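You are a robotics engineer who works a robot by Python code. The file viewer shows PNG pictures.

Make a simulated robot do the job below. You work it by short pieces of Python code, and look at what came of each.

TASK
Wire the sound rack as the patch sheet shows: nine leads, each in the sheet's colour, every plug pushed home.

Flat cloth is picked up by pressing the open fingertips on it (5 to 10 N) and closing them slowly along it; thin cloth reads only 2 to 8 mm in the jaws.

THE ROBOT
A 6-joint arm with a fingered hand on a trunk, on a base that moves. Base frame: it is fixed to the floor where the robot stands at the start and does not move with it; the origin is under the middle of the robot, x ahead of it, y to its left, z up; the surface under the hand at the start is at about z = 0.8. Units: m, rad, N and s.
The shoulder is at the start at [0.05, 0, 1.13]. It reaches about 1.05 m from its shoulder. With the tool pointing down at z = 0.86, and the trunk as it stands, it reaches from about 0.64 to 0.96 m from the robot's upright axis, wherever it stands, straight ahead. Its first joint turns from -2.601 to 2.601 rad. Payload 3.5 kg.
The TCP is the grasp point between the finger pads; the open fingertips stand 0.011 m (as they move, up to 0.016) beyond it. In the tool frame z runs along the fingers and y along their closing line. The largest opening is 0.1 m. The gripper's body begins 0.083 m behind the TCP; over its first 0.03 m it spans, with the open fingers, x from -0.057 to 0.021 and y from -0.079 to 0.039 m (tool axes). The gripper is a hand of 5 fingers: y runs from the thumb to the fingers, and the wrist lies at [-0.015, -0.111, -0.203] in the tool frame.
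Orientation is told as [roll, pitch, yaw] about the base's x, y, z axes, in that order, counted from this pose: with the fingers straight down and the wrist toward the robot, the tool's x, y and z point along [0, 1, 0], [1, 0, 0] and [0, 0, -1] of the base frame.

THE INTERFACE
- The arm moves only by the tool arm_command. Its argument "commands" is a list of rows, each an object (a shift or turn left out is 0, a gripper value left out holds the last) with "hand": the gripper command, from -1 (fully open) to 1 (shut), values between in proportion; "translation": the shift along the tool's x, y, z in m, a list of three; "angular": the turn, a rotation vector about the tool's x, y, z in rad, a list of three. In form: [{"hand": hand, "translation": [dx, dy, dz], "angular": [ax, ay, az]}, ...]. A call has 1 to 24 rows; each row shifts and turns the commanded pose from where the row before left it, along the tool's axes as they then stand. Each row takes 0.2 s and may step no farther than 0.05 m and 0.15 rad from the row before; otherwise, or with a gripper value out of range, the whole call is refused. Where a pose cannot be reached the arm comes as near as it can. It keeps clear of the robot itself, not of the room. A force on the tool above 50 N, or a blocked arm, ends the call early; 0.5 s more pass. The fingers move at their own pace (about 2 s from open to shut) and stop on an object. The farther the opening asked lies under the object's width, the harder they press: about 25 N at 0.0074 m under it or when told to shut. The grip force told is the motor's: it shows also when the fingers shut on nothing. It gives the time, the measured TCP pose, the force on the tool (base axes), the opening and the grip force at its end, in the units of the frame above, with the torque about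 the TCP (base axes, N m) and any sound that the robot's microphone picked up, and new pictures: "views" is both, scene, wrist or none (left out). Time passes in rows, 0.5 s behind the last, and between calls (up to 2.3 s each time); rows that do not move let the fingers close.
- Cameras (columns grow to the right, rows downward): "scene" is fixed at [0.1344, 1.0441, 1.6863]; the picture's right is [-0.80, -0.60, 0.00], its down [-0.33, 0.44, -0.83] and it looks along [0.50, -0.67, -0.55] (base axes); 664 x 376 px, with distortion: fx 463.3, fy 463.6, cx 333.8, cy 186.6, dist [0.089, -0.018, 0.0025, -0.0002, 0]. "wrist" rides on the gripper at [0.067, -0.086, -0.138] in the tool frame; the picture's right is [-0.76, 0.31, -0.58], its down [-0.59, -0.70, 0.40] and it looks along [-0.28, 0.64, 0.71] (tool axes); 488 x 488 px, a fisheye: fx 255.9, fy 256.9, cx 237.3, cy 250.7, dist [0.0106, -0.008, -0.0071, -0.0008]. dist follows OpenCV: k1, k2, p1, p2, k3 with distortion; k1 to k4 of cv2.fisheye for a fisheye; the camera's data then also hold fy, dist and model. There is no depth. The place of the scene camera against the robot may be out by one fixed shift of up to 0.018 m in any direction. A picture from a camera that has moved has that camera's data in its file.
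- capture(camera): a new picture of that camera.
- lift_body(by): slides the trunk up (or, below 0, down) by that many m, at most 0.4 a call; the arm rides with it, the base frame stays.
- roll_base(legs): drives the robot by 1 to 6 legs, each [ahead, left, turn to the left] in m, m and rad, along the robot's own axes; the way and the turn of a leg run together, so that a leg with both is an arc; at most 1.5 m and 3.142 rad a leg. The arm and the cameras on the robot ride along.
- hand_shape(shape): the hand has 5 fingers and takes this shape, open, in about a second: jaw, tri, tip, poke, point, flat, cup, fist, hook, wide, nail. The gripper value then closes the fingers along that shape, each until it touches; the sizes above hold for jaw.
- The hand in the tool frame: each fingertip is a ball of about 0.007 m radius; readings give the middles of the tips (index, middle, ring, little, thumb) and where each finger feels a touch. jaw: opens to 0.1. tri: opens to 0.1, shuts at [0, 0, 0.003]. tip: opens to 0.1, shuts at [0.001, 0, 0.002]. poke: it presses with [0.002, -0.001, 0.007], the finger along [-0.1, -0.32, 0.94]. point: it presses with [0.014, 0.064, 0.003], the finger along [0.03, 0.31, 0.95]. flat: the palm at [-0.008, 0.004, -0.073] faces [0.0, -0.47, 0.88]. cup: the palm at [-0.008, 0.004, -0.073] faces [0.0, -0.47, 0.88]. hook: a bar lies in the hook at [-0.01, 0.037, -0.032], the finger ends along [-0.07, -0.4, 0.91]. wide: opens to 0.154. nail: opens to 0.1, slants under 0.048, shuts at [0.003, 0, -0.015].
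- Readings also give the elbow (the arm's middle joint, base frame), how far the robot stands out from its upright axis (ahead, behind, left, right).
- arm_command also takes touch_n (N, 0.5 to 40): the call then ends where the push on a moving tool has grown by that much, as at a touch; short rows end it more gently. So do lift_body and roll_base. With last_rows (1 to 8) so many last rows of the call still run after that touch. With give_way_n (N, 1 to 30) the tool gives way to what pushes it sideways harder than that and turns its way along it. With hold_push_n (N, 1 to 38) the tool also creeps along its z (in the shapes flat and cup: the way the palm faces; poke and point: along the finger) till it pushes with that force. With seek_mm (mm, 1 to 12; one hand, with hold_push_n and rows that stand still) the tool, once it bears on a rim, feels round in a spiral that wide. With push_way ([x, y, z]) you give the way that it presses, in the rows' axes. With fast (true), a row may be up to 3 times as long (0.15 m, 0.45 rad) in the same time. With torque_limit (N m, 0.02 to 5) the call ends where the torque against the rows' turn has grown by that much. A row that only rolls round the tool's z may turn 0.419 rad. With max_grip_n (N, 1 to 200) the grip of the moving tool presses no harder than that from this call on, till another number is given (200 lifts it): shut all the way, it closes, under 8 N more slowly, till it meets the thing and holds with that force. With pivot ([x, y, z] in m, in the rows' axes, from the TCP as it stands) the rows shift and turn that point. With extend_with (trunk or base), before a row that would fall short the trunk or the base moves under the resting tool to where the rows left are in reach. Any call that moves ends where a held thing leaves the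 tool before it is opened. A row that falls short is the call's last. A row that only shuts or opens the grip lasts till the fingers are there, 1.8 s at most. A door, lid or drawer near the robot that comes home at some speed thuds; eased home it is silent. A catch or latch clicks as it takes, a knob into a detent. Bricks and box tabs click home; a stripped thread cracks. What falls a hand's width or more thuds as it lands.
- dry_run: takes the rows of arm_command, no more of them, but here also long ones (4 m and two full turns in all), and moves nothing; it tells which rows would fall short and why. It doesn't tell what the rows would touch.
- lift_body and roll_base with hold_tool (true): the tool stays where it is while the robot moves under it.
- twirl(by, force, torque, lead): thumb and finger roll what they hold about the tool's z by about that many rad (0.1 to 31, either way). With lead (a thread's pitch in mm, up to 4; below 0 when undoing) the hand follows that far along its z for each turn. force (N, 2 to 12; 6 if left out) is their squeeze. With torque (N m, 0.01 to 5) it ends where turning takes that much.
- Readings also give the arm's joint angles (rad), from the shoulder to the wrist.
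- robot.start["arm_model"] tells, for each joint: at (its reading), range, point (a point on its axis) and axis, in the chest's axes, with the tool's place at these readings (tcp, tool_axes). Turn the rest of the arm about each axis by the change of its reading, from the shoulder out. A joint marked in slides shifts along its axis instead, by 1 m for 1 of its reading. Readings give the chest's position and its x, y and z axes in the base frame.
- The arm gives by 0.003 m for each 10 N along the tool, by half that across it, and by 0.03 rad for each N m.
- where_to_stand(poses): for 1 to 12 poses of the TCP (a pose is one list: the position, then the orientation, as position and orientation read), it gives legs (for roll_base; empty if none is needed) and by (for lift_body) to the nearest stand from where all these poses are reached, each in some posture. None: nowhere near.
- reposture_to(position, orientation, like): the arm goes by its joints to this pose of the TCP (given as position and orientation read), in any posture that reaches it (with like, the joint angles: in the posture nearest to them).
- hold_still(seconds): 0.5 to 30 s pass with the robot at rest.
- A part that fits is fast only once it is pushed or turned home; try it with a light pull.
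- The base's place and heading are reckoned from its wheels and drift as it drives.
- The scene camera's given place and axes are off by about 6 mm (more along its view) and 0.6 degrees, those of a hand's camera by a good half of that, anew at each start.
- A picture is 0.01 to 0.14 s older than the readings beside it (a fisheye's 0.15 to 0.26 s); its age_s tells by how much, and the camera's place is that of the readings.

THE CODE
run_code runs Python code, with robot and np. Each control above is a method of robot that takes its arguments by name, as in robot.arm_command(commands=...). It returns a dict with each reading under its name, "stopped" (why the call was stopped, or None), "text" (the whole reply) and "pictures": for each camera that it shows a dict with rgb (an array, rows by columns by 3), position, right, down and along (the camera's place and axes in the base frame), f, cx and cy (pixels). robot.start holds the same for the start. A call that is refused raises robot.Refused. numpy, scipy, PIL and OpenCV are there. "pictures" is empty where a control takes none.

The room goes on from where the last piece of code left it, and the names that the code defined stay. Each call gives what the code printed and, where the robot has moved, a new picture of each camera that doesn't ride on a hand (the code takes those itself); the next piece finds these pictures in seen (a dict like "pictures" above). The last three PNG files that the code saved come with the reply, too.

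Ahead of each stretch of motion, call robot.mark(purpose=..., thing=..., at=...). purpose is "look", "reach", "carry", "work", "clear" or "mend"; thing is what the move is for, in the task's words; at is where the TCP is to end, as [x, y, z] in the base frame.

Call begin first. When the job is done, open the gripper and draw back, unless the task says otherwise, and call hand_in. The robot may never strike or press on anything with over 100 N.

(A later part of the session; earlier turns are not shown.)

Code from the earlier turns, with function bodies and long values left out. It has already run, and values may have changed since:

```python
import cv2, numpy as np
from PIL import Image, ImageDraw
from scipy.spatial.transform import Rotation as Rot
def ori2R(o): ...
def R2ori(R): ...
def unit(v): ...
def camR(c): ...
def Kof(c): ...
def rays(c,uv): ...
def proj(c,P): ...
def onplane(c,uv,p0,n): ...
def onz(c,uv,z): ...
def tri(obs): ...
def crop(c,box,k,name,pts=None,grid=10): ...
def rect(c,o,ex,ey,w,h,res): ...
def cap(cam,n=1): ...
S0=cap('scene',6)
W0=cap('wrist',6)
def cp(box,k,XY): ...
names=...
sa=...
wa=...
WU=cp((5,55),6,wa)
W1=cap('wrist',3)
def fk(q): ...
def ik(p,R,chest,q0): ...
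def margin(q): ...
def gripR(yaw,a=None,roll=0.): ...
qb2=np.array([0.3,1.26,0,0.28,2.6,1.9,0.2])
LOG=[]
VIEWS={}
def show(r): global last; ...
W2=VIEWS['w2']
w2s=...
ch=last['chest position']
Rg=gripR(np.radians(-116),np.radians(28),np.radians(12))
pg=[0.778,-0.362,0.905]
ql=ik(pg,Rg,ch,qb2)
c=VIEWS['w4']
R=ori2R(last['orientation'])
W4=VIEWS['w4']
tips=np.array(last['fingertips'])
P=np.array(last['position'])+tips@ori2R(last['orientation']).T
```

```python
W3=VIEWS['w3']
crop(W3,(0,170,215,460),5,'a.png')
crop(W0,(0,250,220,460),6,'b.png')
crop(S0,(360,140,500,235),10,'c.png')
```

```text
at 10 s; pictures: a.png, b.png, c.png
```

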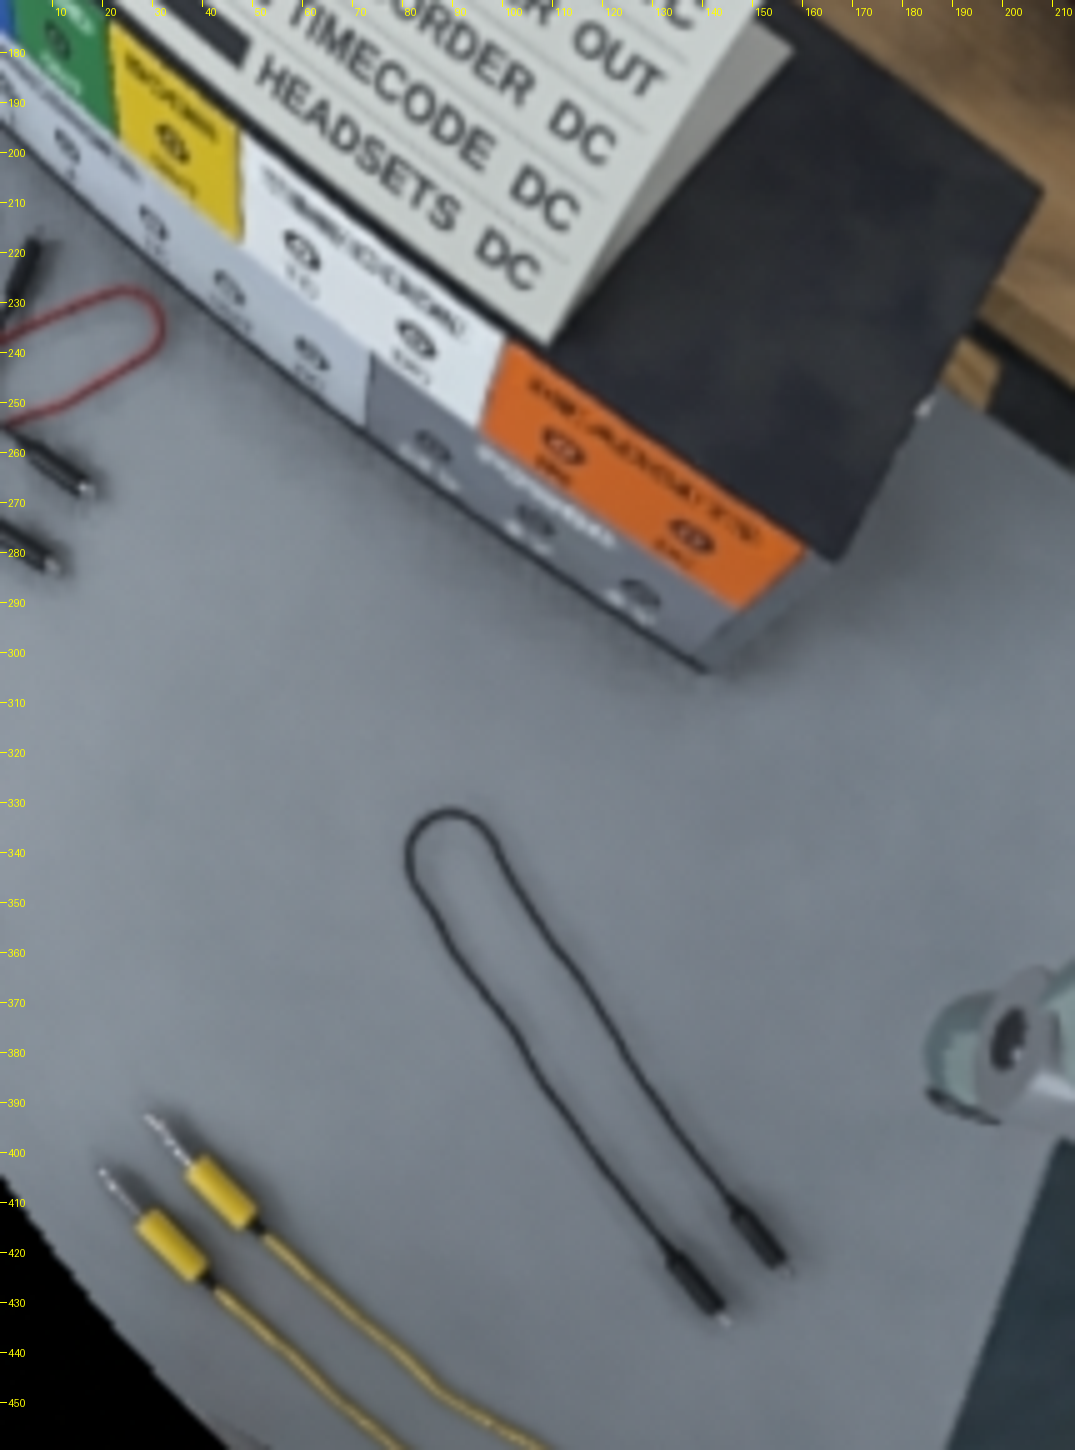

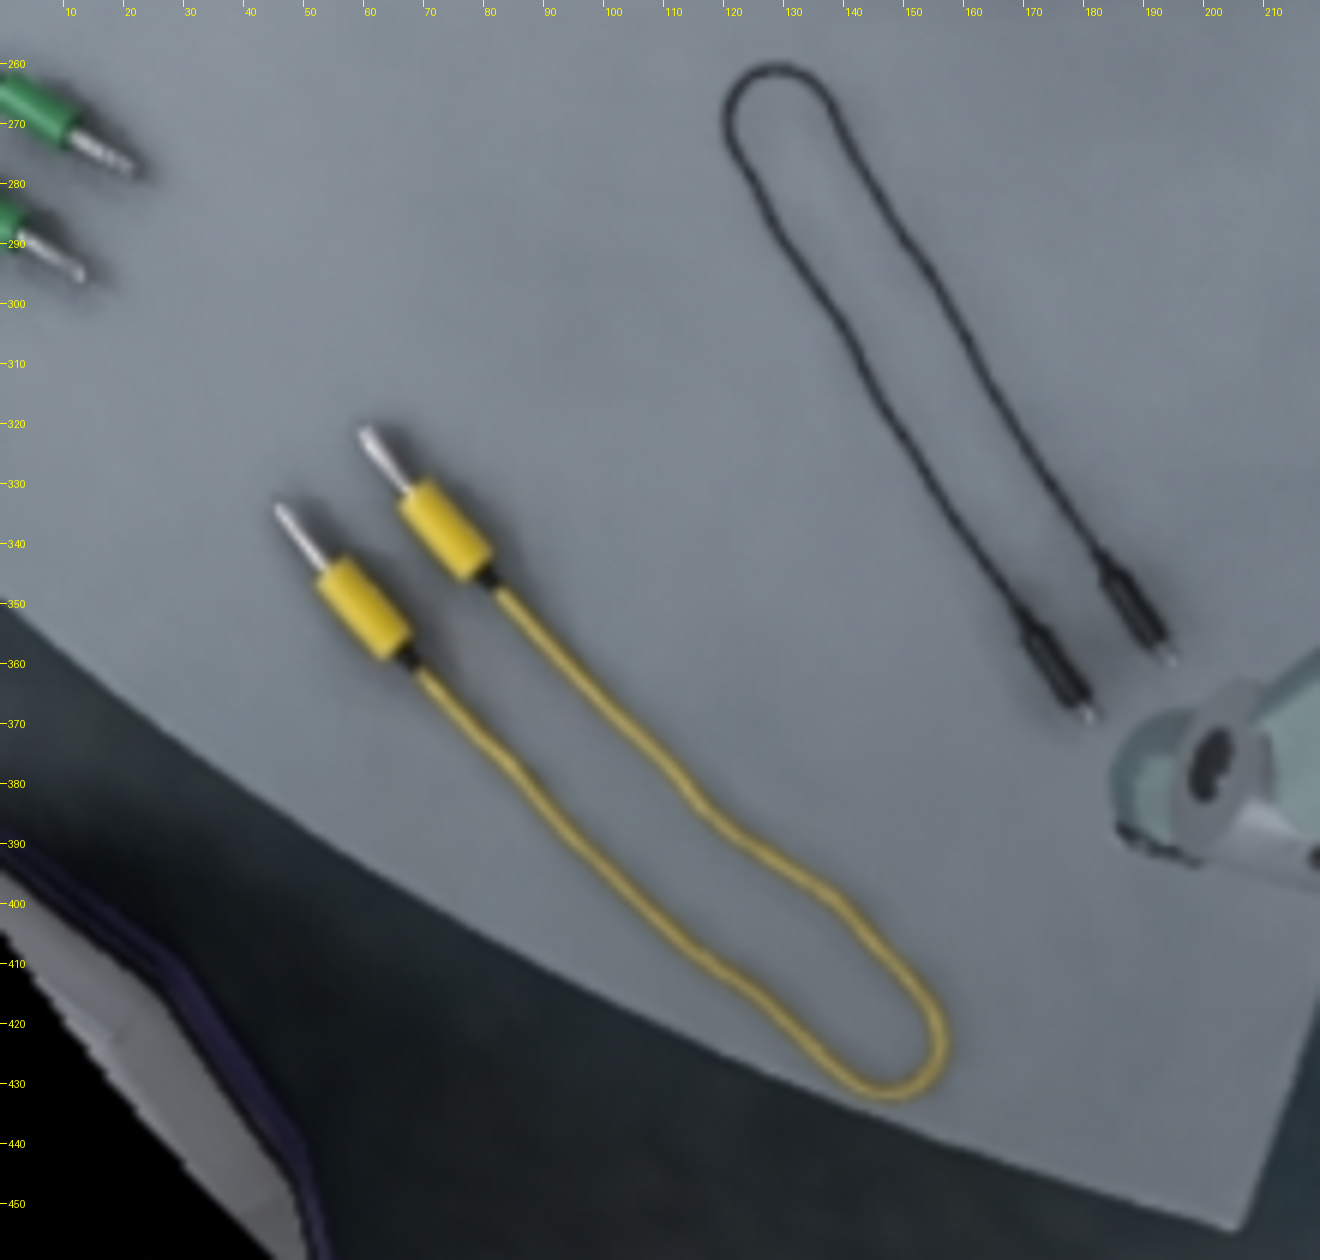

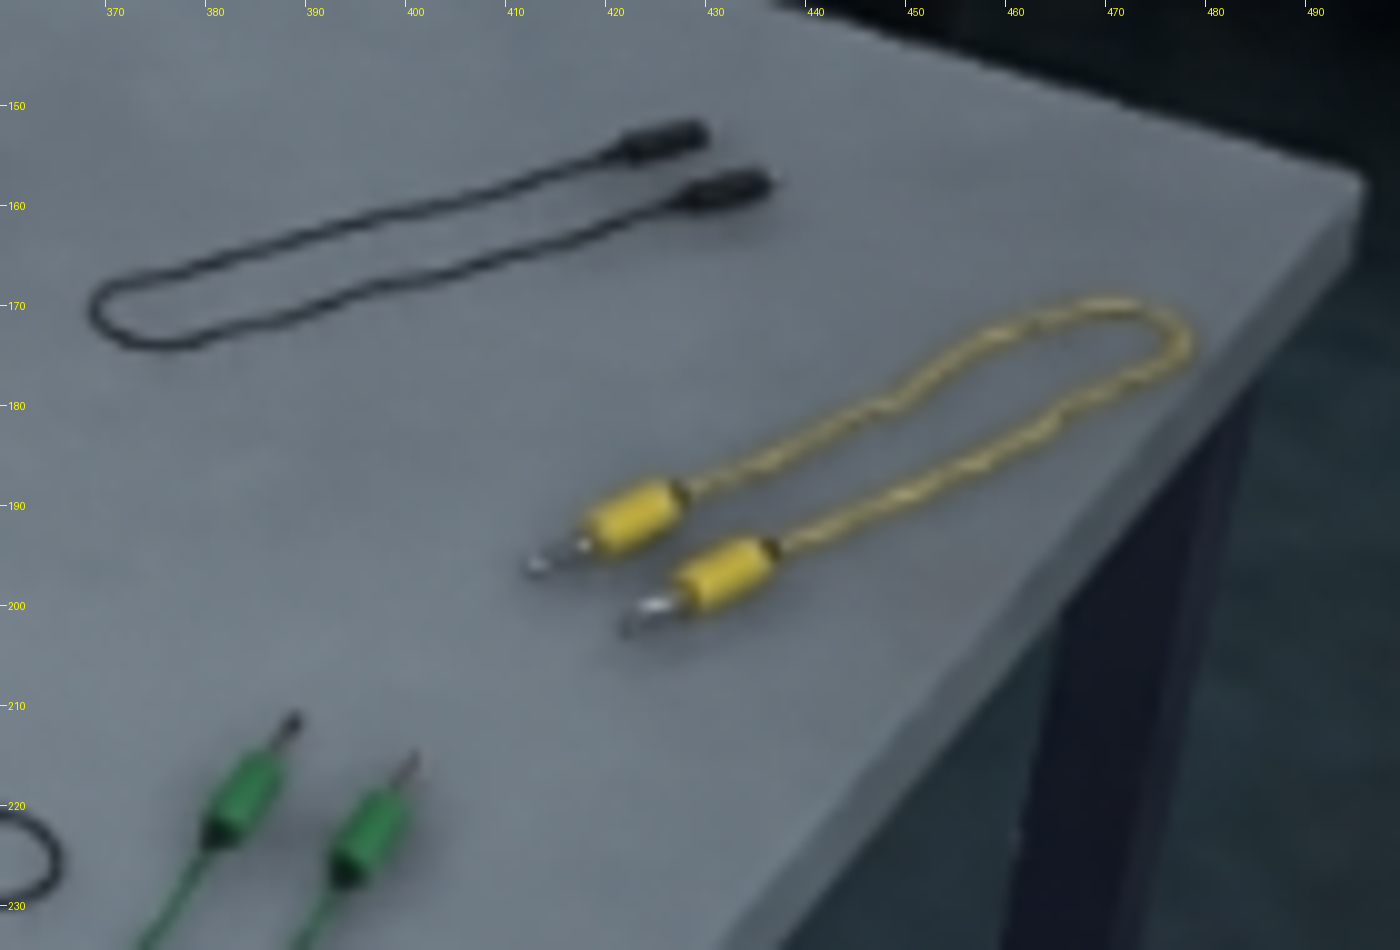

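```python
from scipy.optimize import least_squares
names=['HERO','BOSS','GUARD','BOOM','T_TC','T_DC','H_IN','H_DC','R1','R2','R3','R4','R_TC','R_OUT','R_DC','P12','Pb','Pc']
CAM={'S0':(S0,None),'W0':(W0,0),'W2':(W2,1),'W3':(W3,1),'W4':(W4,1)}
OBS=[]  # view, point, uv, sigma
def ob(v,box,k,d,s=0.3):
    for n,XY in d.items(): OBS.append((v,n,cp(box,k,XY),s))
ob('S0',(205,95),8,dict(zip(names,sa))); ob('W0',(5,55),6,dict(zip(names,wa)))
ob('W2',(0,140),7,{ {'P5':'Pb','P9':'Pc'}.get(k,k):v for k,v in w2s.items()})
ob('W3',(0,170),5,{'GUARD':(57,41),'BOOM':(172,145),'T_TC':(301,250),'T_DC':(416,338),'H_IN':(563,447),'H_DC':(691,537),'R4':(66,149),'R_TC':(153,222),'R_OUT':(228,290),'R_DC':(311,355),'P12':(432,447),'Pb':(534,521),'Pc':(639,595),'near':(697,1286),'far':(759,1240),'y1':(221,1192),'y2':(172,1245)},0.4)
ob('W0',(0,250),6,{'near':(1055,668),'far':(1136,609),'y1':(446,530),'y2':(365,608),'tc':(1238,1232),'g1t':(134,168),'g2t':(85,277),'y2t':(276,505)})
ob('W2',(10,385),7,{'near':(974,340),'far':(1070,264),'y1':(216,203),'y2':(139,286),'y2t':(22,160)})
ob('S0',(360,140),10,{'near':(727,191),'far':(665,141),'y1':(632,516),'y2':(724,576),'tc':(1368,177),'g1':(246,795),'g2':(372,833),'g1t':(297,715),'g2t':(417,755)},0.4)
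ob('W4',(190,272),16,{'near':(684,323),'far':(455,850)})
ob('W4',(340,190),9,{'y2':(255,152),'y2t':(458,213),'g2':(928,258),'g1':(1020,421),'g2t':(828,272),'g1t':(924,447)},0.5)
OBS.append(('W4','tc',np.array([113.3,186.3]),0.7))
HZ={'near':0.0055,'far':0.0055,'y1':0.008,'y2':0.008,'y2t':0.008,'g1':0.008,'g2':0.008,'g1t':0.008,'g2t':0.008,'tc':0.0}
def adj(c,dt,dr,frame='cam'):
    c=dict(c); M=camR(c)
    if frame=='cam': c['position']=c['position']+M.T@dt; M=Rot.from_rotvec(dr).as_matrix().T@M
    else: c['position']=c['position']+dt; M=M@Rot.from_rotvec(dr).as_matrix().T
    c['right'],c['down'],c['along']=M; return c
def standadj(c,s):
    c=dict(c); Rz=Rot.from_euler('z',s[2]).as_matrix(); o=np.array([0.9,0.1,0])
    c['position']=Rz@(c['position']-o)+o+np.array([s[0],s[1],0]); c['right'],c['down'],c['along']=camR(c)@Rz.T; return c
def BA(ref=1,verbose=True,extra=None):
    views=[v for v in CAM if CAM[v][1] is not None]; stands=sorted({CAM[v][1] for v in views}-{ref}); pts=sorted({o[1] for o in OBS}-set(names))
    def unpack(x):
        i=0; d={}
        for k,n in (('he',6),('sc',6),('rack',4),('sy',18),('tz',1),('st',3*len(stands)),('vw',6*len(views)),('pt',3*len(pts))): d[k]=x[i:i+n]; i+=n
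        return d
    def build(d):
        cs={}
        for v,(c,s) in CAM.items():
            if s is None: cs[v]=adj(c,d['sc'][:3],d['sc'][3:],'w')
            else:
                c=adj(c,d['he'][:3],d['he'][3:]); j=views.index(v); c=adj(c,d['vw'][6*j:6*j+3],d['vw'][6*j+3:6*j+6],'w')
                if s!=ref: j=stands.index(s); c=standadj(c,d['st'][3*j:3*j+3])
                cs[v]=c
        P={n:np.array([d['rack'][0]-np.tan(d['rack'][1])*d['sy'][i],d['sy'][i],d['rack'][2] if i<8 else d['rack'][3]]) for i,n in enumerate(names)}
        for j,n in enumerate(pts): P[n]=d['pt'][3*j:3*j+3]
        return cs,P
    byv={v:[o for o in OBS if o[0]==v] for v in CAM}
    def res(x):
        d=unpack(x); cs,P=build(d); r=[]
        for v,os_ in byv.items():
            if os_: r.append(((proj(cs[v],[P[o[1]] for o in os_])-np.array([o[2] for o in os_]))/np.array([o[3] for o in os_])[:,None]).ravel())
        r+= [d['he'][:3]/0.0025,d['he'][3:]/0.005,d['sc'][:3]/0.012,d['sc'][3:]/0.01,d['st']/np.tile([0.008,0.008,0.008],len(stands)),d['vw']/np.tile([.0005]*3+[.0008]*3,len(views))]
        r.append(np.array([(P[n][2]-d['tz'][0]-HZ[n])/0.001 for n in pts if n in HZ]))
        if extra: r.append(extra(d,P))
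        return np.concatenate(r)
    p0=[tri([(CAM[o[0]][0],o[2]) for o in OBS if o[1]==n])[0] for n in pts]
    x0=np.r_[np.zeros(12),1.006,0.02,0.937,0.85,[0.37,0.285,0.2,0.114,0.032,-0.032,-0.107,-0.17,0.375,0.32,0.263,0.207,0.137,0.081,0.025,-0.05,-0.11,-0.169],0.803,np.zeros(3*len(stands)+6*len(views)),np.ravel(p0)]
    s=least_squares(res,x0,x_scale=0.001,loss='soft_l1'); d=unpack(s.x); cs,P=build(d); sd=unpack(np.sqrt(np.diag(np.linalg.inv(s.jac.T@s.jac))))
    if verbose:
        for k in ('he','sc','rack','tz','st'): print(k,d[k],'+-',sd[k])
        print('sy',d['sy'])
        for v,os_ in byv.items():
            if os_: e=proj(cs[v],[P[o[1]] for o in os_])-np.array([o[2] for o in os_]); print(v,len(os_),np.sqrt((e**2).mean()).round(2),np.abs(e).max().round(2),end='; ')
        print()
    return d,cs,P
D,CS,PT=BA()
for n in HZ: print(n,PT[n])
def fixw(c): return adj(c,D['he'][:3],D['he'][3:])
def fixs(c): return adj(c,D['sc'][:3],D['sc'][3:],'w')
print(proj(fixw(W4),P)[[0,4]])
Q=onz(CS['W4'],cp((190,272),16,[(232,758),(678,942),(98,705),(262,682),(202,828)]),PT['far'][2]); print(Q,np.linalg.norm(Q[0]-Q[1]),np.linalg.norm(Q[0]-Q[2]),np.degrees(np.arctan2(*(Q[0]-Q[1])[1::-1])))
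print('dia',np.linalg.norm(cp((0,0),16,(262,682))-cp((0,0),16,(202,828)))/256*np.linalg.norm(Q[0]-W4['position']))
```

```text
he [ 0.0024  0.0005 -0.0002  0.0016  0.0017  0.0033] +- [0.0013 0.0017 0.0022 0.0031 0.0028 0.0038]
sc [ 0.005  -0.0107 -0.0126  0.0072  0.003   0.0077] +- [0.0068 0.0083 0.0057 0.0022 0.0045 0.005 ]
rack [1.0072 0.0286 0.9393 0.8515] +- [0.002  0.0049 0.0036 0.004 ]
tz [0.7998] +- [0.0037]
st [-0.002   0.0017 -0.0015] +- [0.0015 0.0012 0.0015]
sy [ 0.3664  0.2819  0.1966  0.1119  0.0311 -0.0328 -0.1084 -0.1723  0.3684  0.3136  0.2584  0.204   0.1342  0.0794  0.0245 -0.0503 -0.1101 -0.1699]
S0 27 0.14 0.64; W0 26 0.14 0.65; W2 18 0.13 0.42; W3 17 0.23 0.55; W4 9 0.6 1.3; 
near [ 0.7402 -0.3498  0.8054]
far [ 0.7756 -0.3687  0.8055]
y1 [ 0.6666 -0.1394  0.808 ]
y2 [ 0.6283 -0.1292  0.8079]
y2t [ 0.6396 -0.0861  0.8074]
g1 [0.6885 0.0613 0.8076]
g2 [0.649  0.0547 0.8078]
g1t [0.6961 0.0196 0.8085]
g2t [0.656  0.0117 0.8081]
tc [ 0.5628 -0.5103  0.7988]
[[250.6414 240.9556]
 [197.7751 375.2998]]
[[ 0.7682 -0.3829  0.8055]
 [ 0.783  -0.3547  0.8055]
 [ 0.764  -0.3915  0.8055]
 [ 0.7632 -0.3805  0.8055]
 [ 0.7728 -0.3852  0.8055]] 0.0317619151226342 0.009621074022402136 -117.75684820525744
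dia 0.01057085318204992
at 10 s; pictures: none, as the robot has not moved
```

```python
from scipy.spatial.transform import Slerp
CMD=[np.array(pg,float),Rg.copy()]
def meas(): return np.array(last['position']),ori2R(last['orientation'])
def hv(op): return float(np.clip(1-2*op/0.1,-1,1))
def plan(wps,start=None,v=0.04,w=0.13,ease=True):
    """smooth path through waypoints [(p,R)], returns poses per row"""
    p,R=start or CMD; K=[(np.array(p),R)]+[(np.array(a,float),b) for a,b in wps]
    # dense polyline in cost units (rows at full speed)
    ps=[K[0][0]]; Rs=[Rot.from_matrix(K[0][1])]; ds=0.1
    for (a,Ra),(b,Rb) in zip(K[:-1],K[1:]):
        rv=Rot.from_matrix(Ra.T@Rb).as_rotvec(); n=max(1,int(np.ceil(max(np.linalg.norm(b-a)/v,np.linalg.norm(rv)/w)/ds)))
        for i in range(1,n+1): ps.append(a+(b-a)*i/n); Rs.append(Rot.from_matrix(Ra)*Rot.from_rotvec(rv*i/n))
    ps=np.array(ps); N=len(ps)-1
    if len(K)>2:
        m=8; ext=np.r_[2*ps[0]-ps[min(m,N):0:-1],ps,2*ps[-1]-ps[-2:-min(m,N)-2:-1]]; m=min(m,N); ker=np.ones(2*m+1)/(2*m+1)
        ps=np.stack([np.convolve(ext[:,j],ker,'valid') for j in range(3)],1)
    L=N*ds; n=max(1,int(np.ceil(L+(1.0 if ease and L>1 else 0))))
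    wt=np.ones(n)
    if ease and n>2: wt[0]=wt[-1]=0.5
    s=np.cumsum(wt)/wt.sum()*N; sl=Slerp(np.arange(N+1),Rot.concatenate(Rs)); s=np.minimum(s,N)
    return [(np.array([np.interp(t,np.arange(N+1),ps[:,j]) for j in range(3)]),sl(t).as_matrix()) for t in s]
def torows(poses,start=None,hand=None):
    p,R=start or CMD; rows=[]
    for a,Ra in poses:
        row={'translation':[float(x) for x in R.T@(a-p)],'angular':[float(x) for x in Rot.from_matrix(R.T@Ra).as_rotvec()]}
        if hand is not None: row['hand']=hand
        rows.append(row); p,R=a,Ra
    return rows
def check(poses,q=None,chest=None):
    q=np.array(last['joint angles'] if q is None else q,float); chest=last['chest position'] if chest is None else chest; mm=np.full(6,9.); jump=0
    for p,R in poses:
        q2=ik(p,R,chest,q); jump=max(jump,np.abs(q2-q).max()); q=q2; mm=np.minimum(mm,margin(q))
    return mm,jump,q
def go(wps,hand=None,v=0.04,w=0.13,force=False,quiet=False,**kw):
    global CMD
    poses=plan(wps,v=v,w=w); mm,jump,q=check(poses)
    if mm.min()<0 and not force: print('LIMIT',mm,jump,q); raise RuntimeError('joint limit')
    nch=int(np.ceil(len(poses)/24)); sz=int(np.ceil(len(poses)/nch))
    for i in range(0,len(poses),sz):
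        ch_=poses[i:i+sz]; r=show(robot.arm_command(commands=torows(ch_,hand=hand),**kw))
        CMD=[ch_[-1][0],ch_[-1][1]]; p,R=meas()
        if r['stopped'] or np.linalg.norm(p-CMD[0])>0.004:
            print('   off by',p-CMD[0]); CMD=[p,R]; break
    return r
CAMOFF=np.array([0.066,-0.087,-0.138]); CAMROT=np.array([[-0.7574,0.3064,-0.5766],[-0.5883,-0.7036,0.3986],[-0.2835,0.6411,0.7131]])
def campose(c):
    R=camR(c).T@CAMROT; u,_,vt=np.linalg.svd(R); R=u@vt; return c['position']-R@CAMOFF,R
def stat(c):
    p,R=campose(c); pm,Rm=meas()
    print('cam-cmd',((p-CMD[0])*1000).round(1),np.degrees(Rot.from_matrix(R@CMD[1].T).as_rotvec()).round(2),'read-cmd',((pm-CMD[0])*1000).round(1),np.degrees(Rot.from_matrix(Rm@CMD[1].T).as_rotvec()).round(2))
stat(W4)
yaw=np.radians(-117.8); dpin=np.array([np.cos(yaw),np.sin(yaw),0])
G=Q[0]-0.0185*dpin
Rg=gripR(yaw,np.radians(29),np.radians(4)); PIN=np.array([0.0005,-0.001,0.002])
go([(G+[0,0,0.027]-Rg@PIN,Rg)],hand=hv(0.024),v=0.012)
print(last['fingertips'])
W5=cap('wrist',3); stat(W5)
tips=np.array(last['fingertips']); p,R=campose(W5); P=p+tips@R.T
crop(fixw(W5),(170,245,290,365),9,'a.png',pts=np.r_[proj(fixw(W5),P[[0,4]]),proj(fixw(W5),Q[:3])])
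print(P)
```

```text
cam-cmd [ 0.2 -0.3  0.3] [-0.23  0.05  0.3 ] read-cmd [-0.4  0.7  0.8] [-0.18  0.05  0.32]
t 12.0 stop: None | p [0.7778, -0.3645, 0.833] o [0.504, 0.069, 2.655] F [0.4, -1.3, 0.2] T [-0.02, 0.0, 0.01] open 0.0275 grip 0.1 
   q [0.436, 1.321, 0.0, 0.311, 2.745, 1.951, 0.209] chest [0.1742, 0.0121, 1.2087]
   >> joints allow a turn about the tool's z of: [0.175, -3.142]
[[0.0013, 0.0184, 0.0035], [-0.0088, -0.0124, -0.0316], [-0.0243, -0.0172, -0.041], [-0.0336, -0.0164, -0.0474], [-0.0001, -0.0221, 0.0023]]
cam-cmd [-0.3 -2.2  0.6] [ 0.15  0.08 -0.11] read-cmd [ 1.3  0.2 -0.9] [ 0.13 -0.02 -0.07]
[[ 0.7588 -0.3609  0.8308]
 [ 0.7965 -0.3517  0.8587]
 [ 0.8092 -0.3379  0.8597]
 [ 0.8136 -0.3276  0.8608]
 [ 0.7953 -0.3782  0.8339]]
at 12 s; pictures: scene, a.png
```

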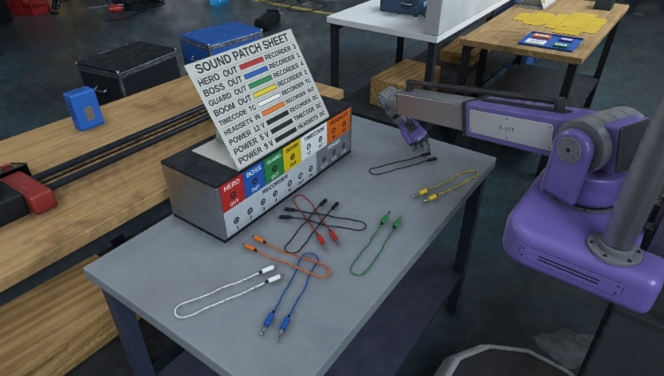

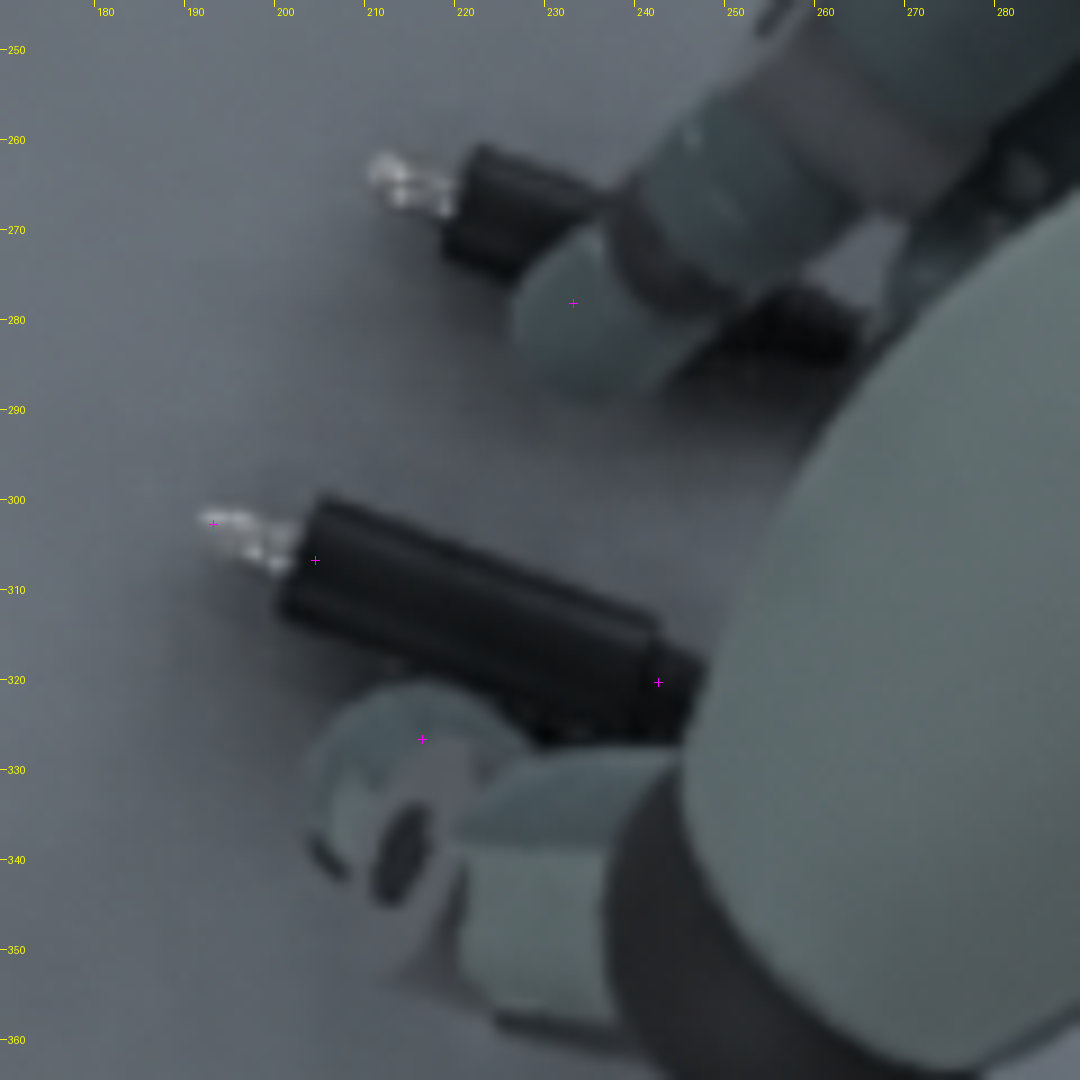

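```python
Rg=gripR(yaw,np.radians(29),np.radians(2)); PIN=np.array([0.0006,-0.0015,0.0028])
tgt=np.r_[G[:2],0.8045]-Rg@PIN
go([(tgt,Rg)],v=0.004,touch_n=2.5)
W6=cap('wrist',3); stat(W6); print(last['fingertips'])
p,R=meas(); print(p+np.array(last['fingertips'])@R.T)
crop(fixw(W6),(170,245,290,365),9,'a.png',pts=proj(fixw(W6),Q[:3]))
```

```text
t 14.2 stop: stopped in row 8: the force on the tool changed by as much as was asked; the commanded pose now lies on the row's line, as far along as the tool got | p [0.7765, -0.3636, 0.8107] o [0.506, 0.041, 2.656] F [0.0, -0.7, -0.6] T [0.03, 0.02, 0.0] open 0.0259 grip 9.2 
   q [0.436, 1.292, 0.0, 0.319, 2.745, 1.948, 0.209] chest [0.1742, 0.0121, 1.2087]
   >> touch: [[0.0007, 0.0065, 0.0035], -, -, -, [-0.0001, -0.0042, 0.0028]]
   >> joints allow a turn about the tool's z of: [0.175, -3.142]
   >> stopped in row 8: the force on the tool changed by as much as was asked; the commanded pose now lies on the row's line, as far along as the tool got
   off by [0.0002 0.0005 0.0041]
cam-cmd [-1.4 -2.5  0.7] [ 0.01  0.03 -0.05] read-cmd [0. 0. 0.] [0. 0. 0.]
[[0.0013, 0.0119, 0.0025], [-0.009, -0.0132, -0.0358], [-0.0235, -0.0187, -0.0447], [-0.0322, -0.017, -0.0518], [0.0013, -0.0096, -0.0009]]
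[[ 0.7649 -0.3602  0.8087]
 [ 0.799  -0.3469  0.8382]
 [ 0.8117 -0.3345  0.8392]
 [ 0.8153 -0.3238  0.8411]
 [ 0.7846 -0.3687  0.8125]]
at 14 s; pictures: scene, a.png
```

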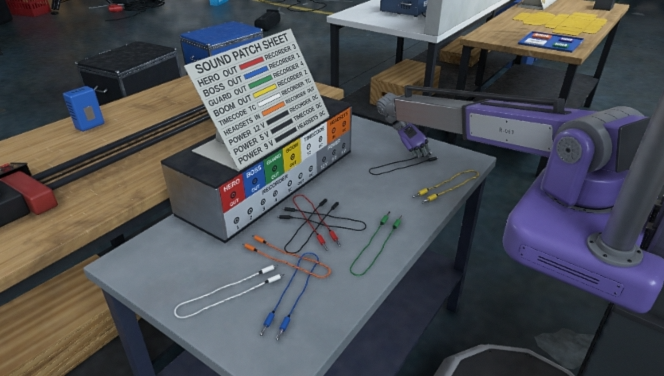

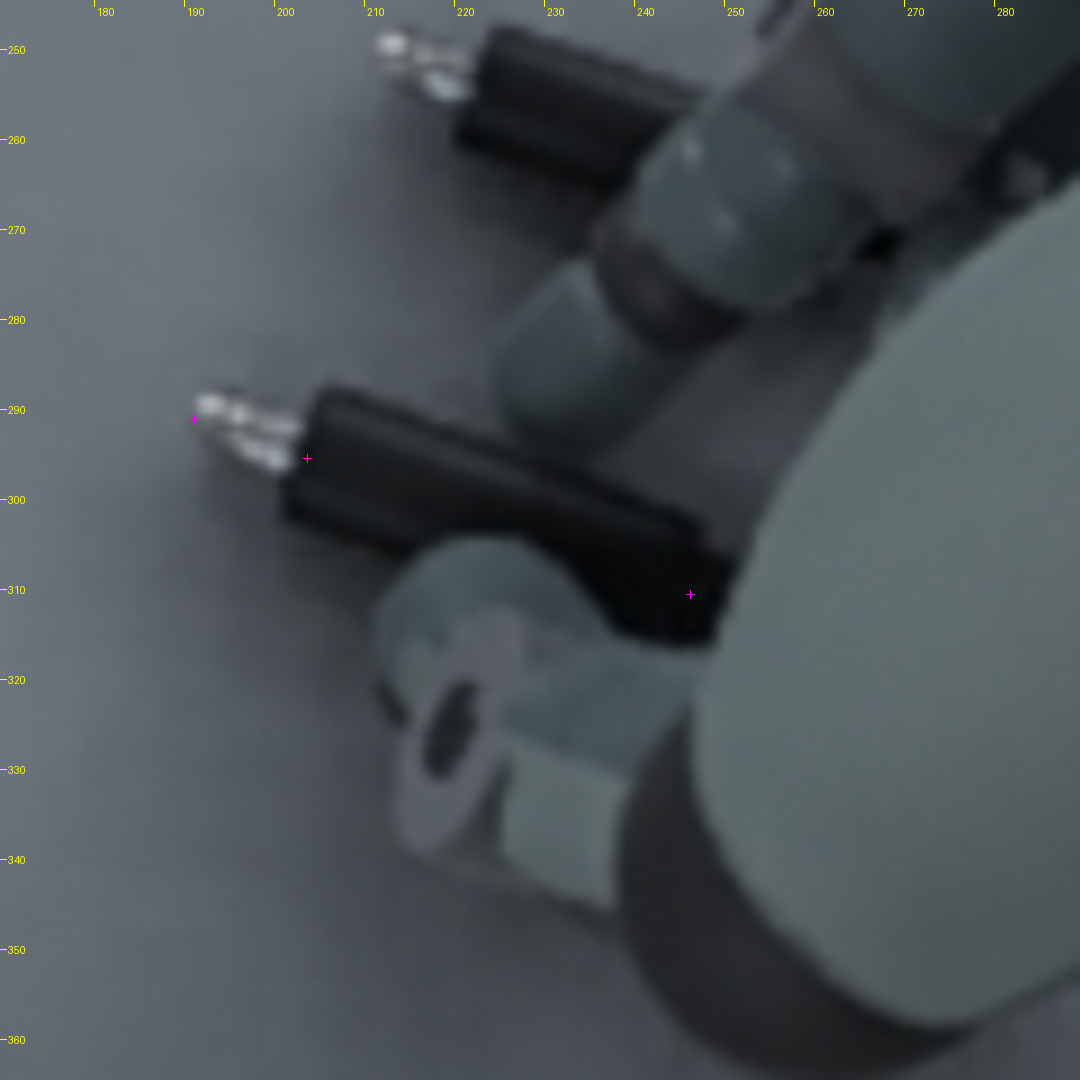

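```python
show(robot.arm_command(commands=[{'hand':1.0},{'hand':1.0}])); print(last['fingertips'])
W7=cap('wrist',3); stat(W7)
robot.mark(purpose='carry',thing='black lead plug to POWER 12 V',at=[0.985,-0.05,0.853])
go([(CMD[0]+[0,0,0.03],gripR(yaw,np.radians(29),np.radians(4)))],v=0.008); print(last['fingertips'])
W8=cap('wrist',3); stat(W8)
a=crop(W7,(180,265,270,345),8,None); b_=crop(W8,(180,265,270,345),8,None)
Image.fromarray(np.hstack([a,b_])).save('a.png')
```

```text
t 15.2 stop: None | p [0.7762, -0.3644, 0.8137] o [0.506, 0.041, 2.656] F [0.2, 0.2, 2.8] T [-0.01, -0.02, 0.03] open 0.0173 grip 5.2 
   q [0.436, 1.293, 0.0, 0.319, 2.745, 1.95, 0.209] chest [0.174, 0.0123, 1.2088]
   >> mean force: [0.47, 0.08, 1.48]
   >> touch: [[0.0003, 0.0069, 0.005], -, -, -, [0.0, -0.0042, 0.0039]]
   >> joints allow a turn about the tool's z of: [0.175, -3.142]
[[0.0003, 0.0113, 0.0014], [-0.0083, -0.0147, -0.0468], [-0.0235, -0.0197, -0.0532], [-0.032, -0.0166, -0.0611], [0.0011, -0.0082, 0.0009]]
cam-cmd [-1.  -1.8  2.3] [ 0.05  0.08 -0.05] read-cmd [-0.3 -0.8  3. ] [0. 0. 0.]
t 16.5 stop: stopped in row 4: the held thing left the tool; the commanded pose is now the measured one | p [0.7763, -0.3645, 0.8256] o [0.51, 0.048, 2.656] F [-0.3, 0.1, 0.1] T [0.02, -0.04, 0.01] open 0.0001 grip 5.5 
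   q [0.436, 1.309, 0.0, 0.316, 2.74, 1.958, 0.208] chest [0.1742, 0.0121, 1.2087]
   >> joints allow a turn about the tool's z of: [0.175, -3.142]
   >> stopped in row 4: the held thing left the tool; the commanded pose is now the measured one
   off by [-0.0002 -0.0009 -0.0151]
[[0.0017, 0.0071, 0.0015], [-0.0089, -0.0103, -0.0342], [-0.0229, -0.0174, -0.0409], [-0.0329, -0.0159, -0.0492], [0.001, -0.0072, 0.0037]]
cam-cmd [-0.4 -1.1  0.8] [ 0.05  0.08 -0.04] read-cmd [0. 0. 0.] [0. 0. 0.]
at 16 s; pictures: scene, a.png
```

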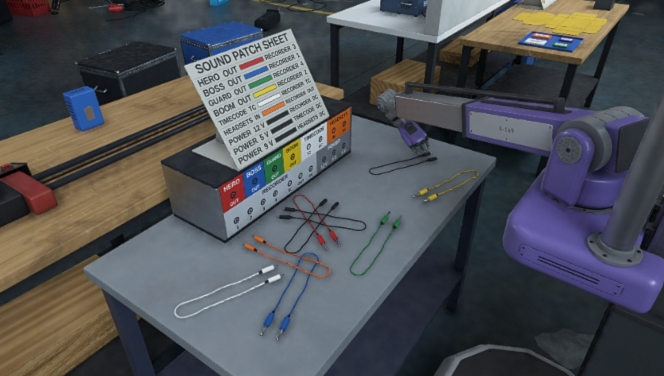

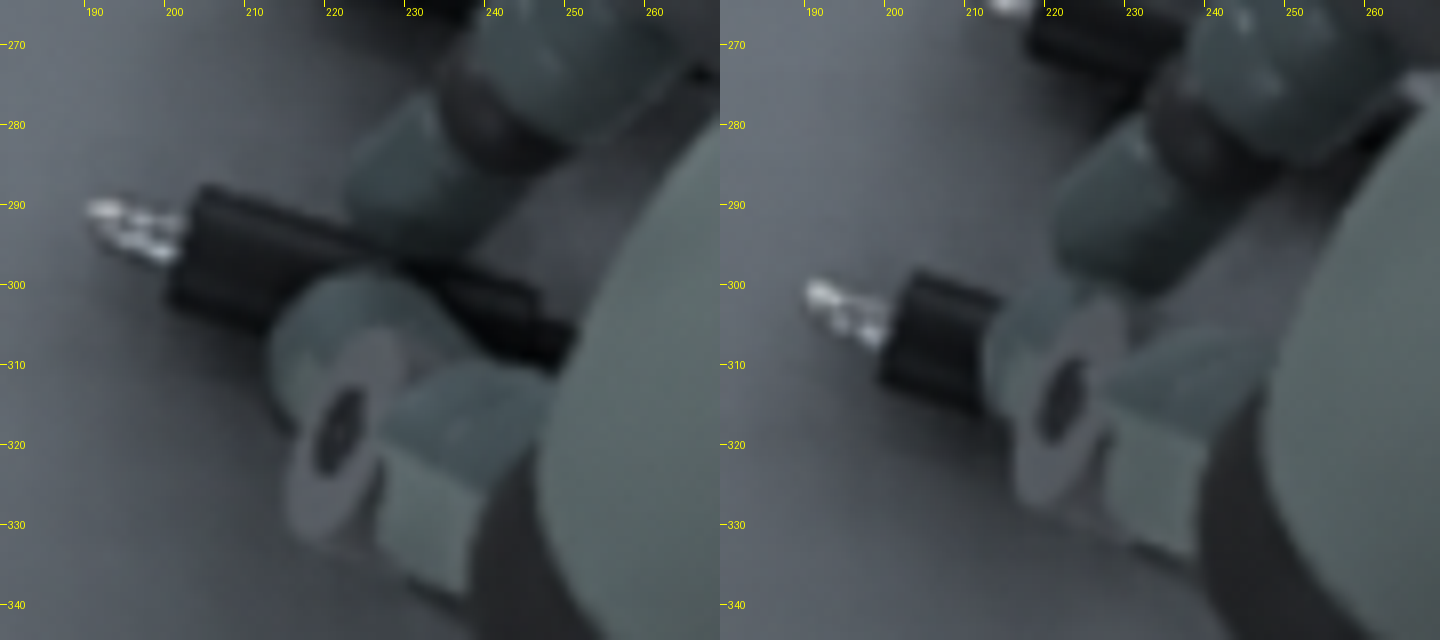

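```python
robot.mark(purpose='mend',thing='black lead plug',at=[0.776,-0.364,0.80])
go([(CMD[0]+[0,0,0.008],gripR(yaw,np.radians(28),np.radians(2)))],v=0.01)
show(robot.hand_shape(shape='nail'))
show(robot.arm_command(commands=[{'hand':hv(0.022)},{'hand':hv(0.022)},{'hand':hv(0.022)}])); print(last['fingertips'])
W9=cap('wrist',3); stat(W9)
tips=np.array(last['fingertips']); p,R=campose(W9); P=p+tips@R.T; print(P)
crop(fixw(W9),(170,245,290,365),9,'a.png',pts=np.r_[proj(fixw(W9),P[[0,4]]),proj(fixw(W9),Q[:3])])
S2=cap('scene',4); crop(S2,(385,85,460,175),12,'b.png')
```

```text
t 17.2 stop: None | p [0.7761, -0.3633, 0.8352] o [0.491, 0.032, 2.655] F [-0.4, -0.6, -0.4] T [0.03, 0.02, -0.02] open 0.0001 grip 25.5 
   q [0.44, 1.321, 0.0, 0.314, 2.752, 1.979, 0.187] chest [0.1742, 0.0121, 1.2087]
   >> joints allow a turn about the tool's z of: [0.175, -3.142]
t 18.4 stop: None | p [0.776, -0.3633, 0.835] o [0.491, 0.032, 2.655] F [0.2, 0.0, 0.5] T [-0.03, 0.02, -0.02] open 0.0994 grip 0.1 
   q [0.44, 1.319, 0.0, 0.314, 2.752, 1.979, 0.187] chest [0.1742, 0.0121, 1.2087]
t 20.8 stop: None | p [0.776, -0.3633, 0.835] o [0.491, 0.032, 2.655] F [0.5, 0.0, -0.8] T [0.02, -0.01, 0.0] open 0.0218 grip 0.0 
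   q [0.44, 1.319, 0.0, 0.314, 2.752, 1.979, 0.187] chest [0.1742, 0.0121, 1.2087]
   >> mean force: [0.08, 0.05, 0.1]
   >> joints allow a turn about the tool's z of: [0.175, -3.142]
[[0.0033, 0.0174, -0.0143], [-0.0081, -0.0122, -0.0321], [-0.0239, -0.0171, -0.041], [-0.0332, -0.0167, -0.0492], [0.0018, -0.0177, -0.0149]]
cam-cmd [-1.6 -0.8  1.9] [ 0.08  0.22 -0.15] read-cmd [-0.3  1.2  1.4] [-0.04  0.21 -0.08]
[[ 0.7608 -0.3535  0.8491]
 [ 0.7953 -0.351   0.8604]
 [ 0.8081 -0.3373  0.8609]
 [ 0.8133 -0.3264  0.8638]
 [ 0.7925 -0.3686  0.85  ]]
at 21 s; pictures: scene, a.png, b.png
```

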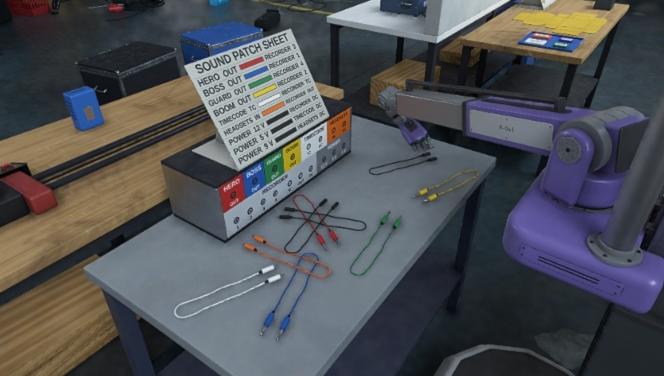

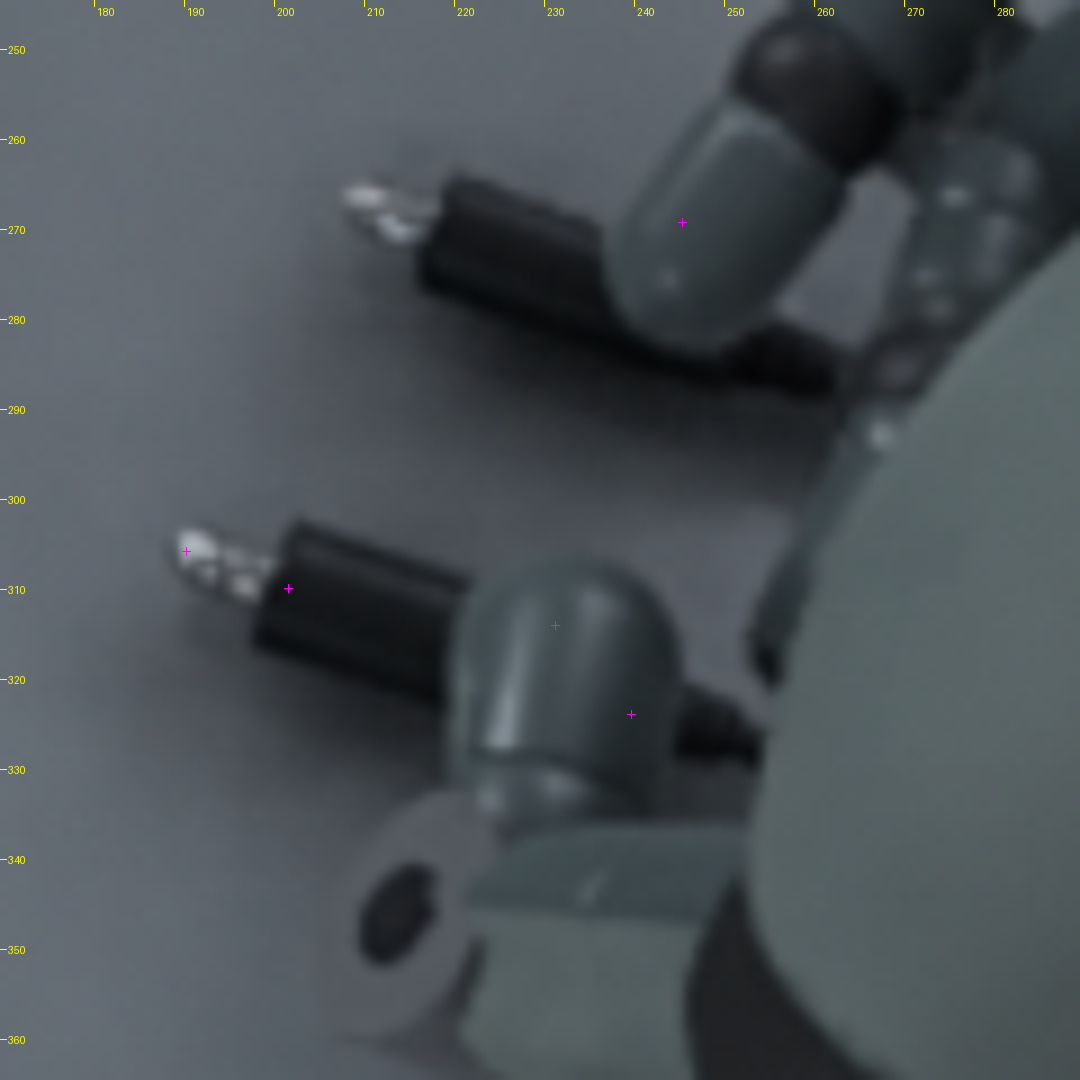

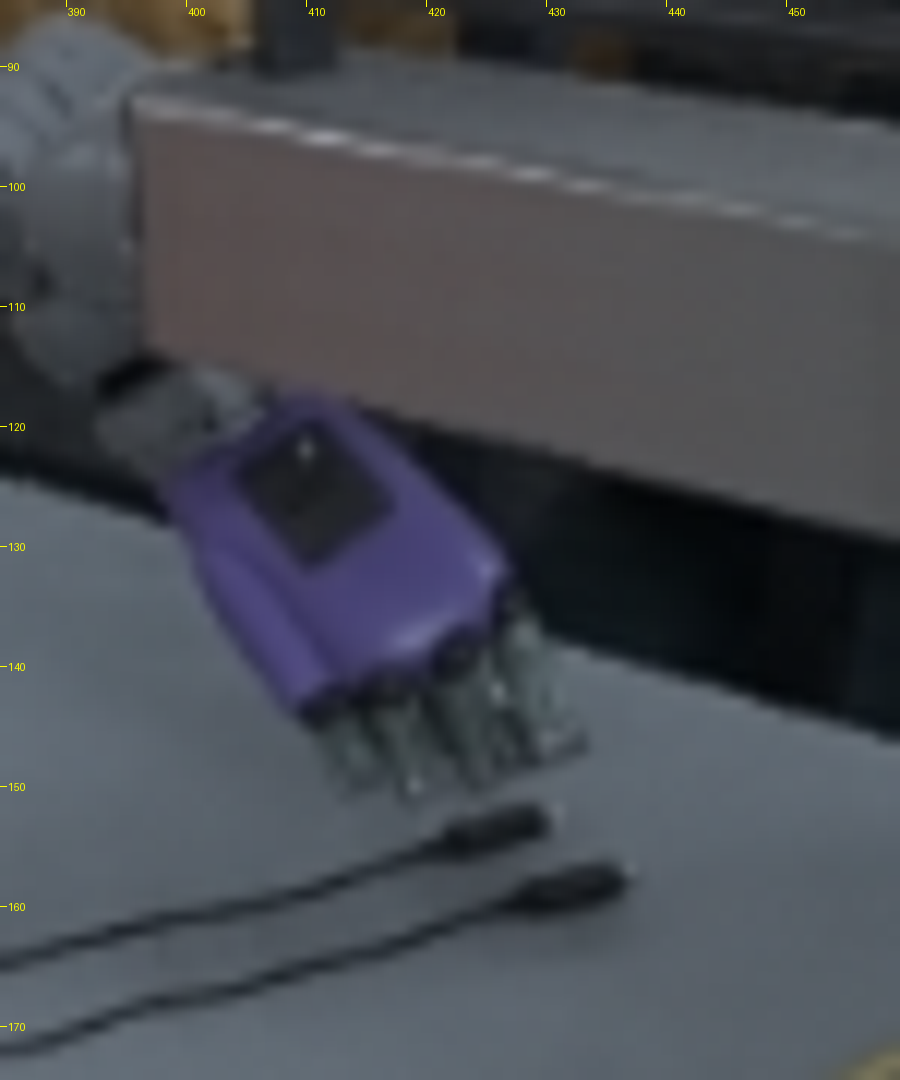

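```python
def fuse(c,rd=None,cmd=None):
    """camera whose pose is the mean of the picture's pose and the reading (and command)"""
    rd=rd or last; p,R=campose(c); pm,Rm=np.array(rd['position']),ori2R(rd['orientation'])
    pp=(p+pm)/2 if cmd is None else (p+pm+cmd)/3
    RR=Rot.from_matrix(np.array([R,Rm])).mean().as_matrix()
    c=dict(c); c['tcp']=pp; c['R']=RR; c['position']=pp+RR@CAMOFF
    u,_,vt=np.linalg.svd(CAMROT); c['right'],c['down'],c['along']=(u@vt)@RR.T; c['tips']=np.array(rd['fingertips']); return c
def toolcam():
    c=dict(W9); c['position']=CAMOFF.copy(); u,_,vt=np.linalg.svd(CAMROT); c['right'],c['down'],c['along']=u@vt; return c
TC0=toolcam()
FT=[([0.0013,0.0554,0.0006],(250.7,245.3)),([0.0013,0.0184,0.0035],(235.5,280)),([0.0033,0.0174,-0.0143],(246.5,273)),([0.0018,-0.0177,-0.0149],(232,318.5))]
def extra(d,P):
    c=adj(TC0,d['he'][:3],d['he'][3:]); return ((proj(c,[f[0] for f in FT])-np.array([f[1] for f in FT]))/2.5).ravel()
rd=[l for l in LOG if abs(l['time']-10.1)<0.01][0]; CAM['W4']=(fuse(W4,rd,np.array(pg)),1)
CAM['W9']=(fuse(W9,last,CMD[0]),1)
D,CS,PT=BA(extra=extra)
c9=fixw(CAM['W9'][0])
Q=onz(c9,cp((170,245),9,[(277,585),(752,722),(172,542)]),D['tz'][0]+0.0054); print(Q,np.degrees(np.arctan2(*(Q[0]-Q[1])[1::-1])),PT['far'])
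print(proj(fixw(TC0),[f[0] for f in FT]))
```

```text
he [ 0.0022 -0.001  -0.0009  0.0002  0.0012  0.0023] +- [0.0008 0.0011 0.0017 0.0029 0.0027 0.0035]
sc [ 0.004  -0.0094 -0.0099  0.0074  0.0049  0.0085] +- [0.0066 0.008  0.0052 0.0021 0.0044 0.0047]
rack [1.0066 0.0291 0.9393 0.8513] +- [0.0019 0.0046 0.0028 0.0032]
tz [0.8004] +- [0.003]
st [-0.0028  0.0015 -0.0014] +- [0.0015 0.0011 0.0015]
sy [ 0.3675  0.283   0.1976  0.1129  0.0321 -0.0319 -0.1076 -0.1716  0.3696  0.3147  0.2595  0.2051  0.1352  0.0803  0.0254 -0.0495 -0.1094 -0.1693]
S0 27 0.14 0.6; W0 26 0.14 0.63; W2 18 0.13 0.43; W3 17 0.23 0.54; W4 9 0.65 1.47; 
[[ 0.7681 -0.3833  0.8058]
 [ 0.7853 -0.3437  0.8058]
 [ 0.7633 -0.3922  0.8058]] -113.46055685029906 [ 0.7747 -0.3683  0.806 ]
[[249.7625 243.5174]
 [233.6152 279.8069]
 [245.714  270.9974]
 [231.5709 315.7414]]
at 21 s; pictures: none, as the robot has not moved
```

```python
robot.mark(purpose='reach',thing='black lead plug',at=[0.774,-0.37,0.793])
G=Q[0]-0.0185*dpin
Rg=gripR(yaw,np.radians(28),np.radians(1)); PIN=np.array([0.0026,0,-0.0146])
go([(np.r_[G[:2],0.815]-Rg@PIN,Rg)],v=0.012,max_grip_n=5)
go([(np.r_[G[:2],0.803]-Rg@PIN,Rg)],v=0.002,touch_n=3,force=True)
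W10=fuse(cap('wrist',3)); stat(W10); print(last['fingertips'])
print(W10['tcp']+W10['tips']@W10['R'].T)
crop(fixw(W10),(180,235,300,355),9,'a.png',pts=proj(fixw(W10),Q[:3]))
```

```text
t 21.8 stop: None | p [0.7763, -0.3718, 0.8015] o [0.487, 0.021, 2.654] F [-0.3, -0.4, 0.2] T [0.01, -0.02, 0.03] open 0.0219 grip 0.1 
   q [0.449, 1.281, 0.0, 0.328, 2.754, 1.948, 0.19] chest [0.1742, 0.012, 1.2087]
   >> joints allow a turn about the tool's z of: [0.175, -3.142]
t 23.6 stop: stopped in row 6: the force on the tool changed by as much as was asked; the commanded pose now lies on the row's line, as far along as the tool got | p [0.7749, -0.3717, 0.7952] o [0.485, 0.021, 2.655] F [-0.7, -0.3, 1.9] T [0.02, -0.01, 0.01] open 0.0218 grip 0.0 
   q [0.449, 1.274, 0.0, 0.33, 2.756, 1.941, 0.192] chest [0.174, 0.0121, 1.2087]
   >> touch: [[-0.0015, 0.0152, -0.0068], -, -, -, -]
   >> joints allow a turn about the tool's z of: [0.175, -3.142]
   >> stopped in row 6: the force on the tool changed by as much as was asked; the commanded pose now lies on the row's line, as far along as the tool got
   off by [ 0.     -0.0006  0.0063]
cam-cmd [ 0.2 -0.2  0.2] [ 0.01 -0.02 -0.01] read-cmd [0. 0. 0.] [0. 0. 0.]
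[[0.0033, 0.0174, -0.0143], [-0.0081, -0.0122, -0.0321], [-0.0239, -0.0171, -0.041], [-0.0332, -0.0167, -0.0492], [0.0018, -0.0177, -0.0149]]
[[ 0.7612 -0.3604  0.8092]
 [ 0.7958 -0.3579  0.8202]
 [ 0.8086 -0.3441  0.8209]
 [ 0.8138 -0.3333  0.8238]
 [ 0.793  -0.3754  0.8098]]
at 24 s; pictures: scene, a.png
```

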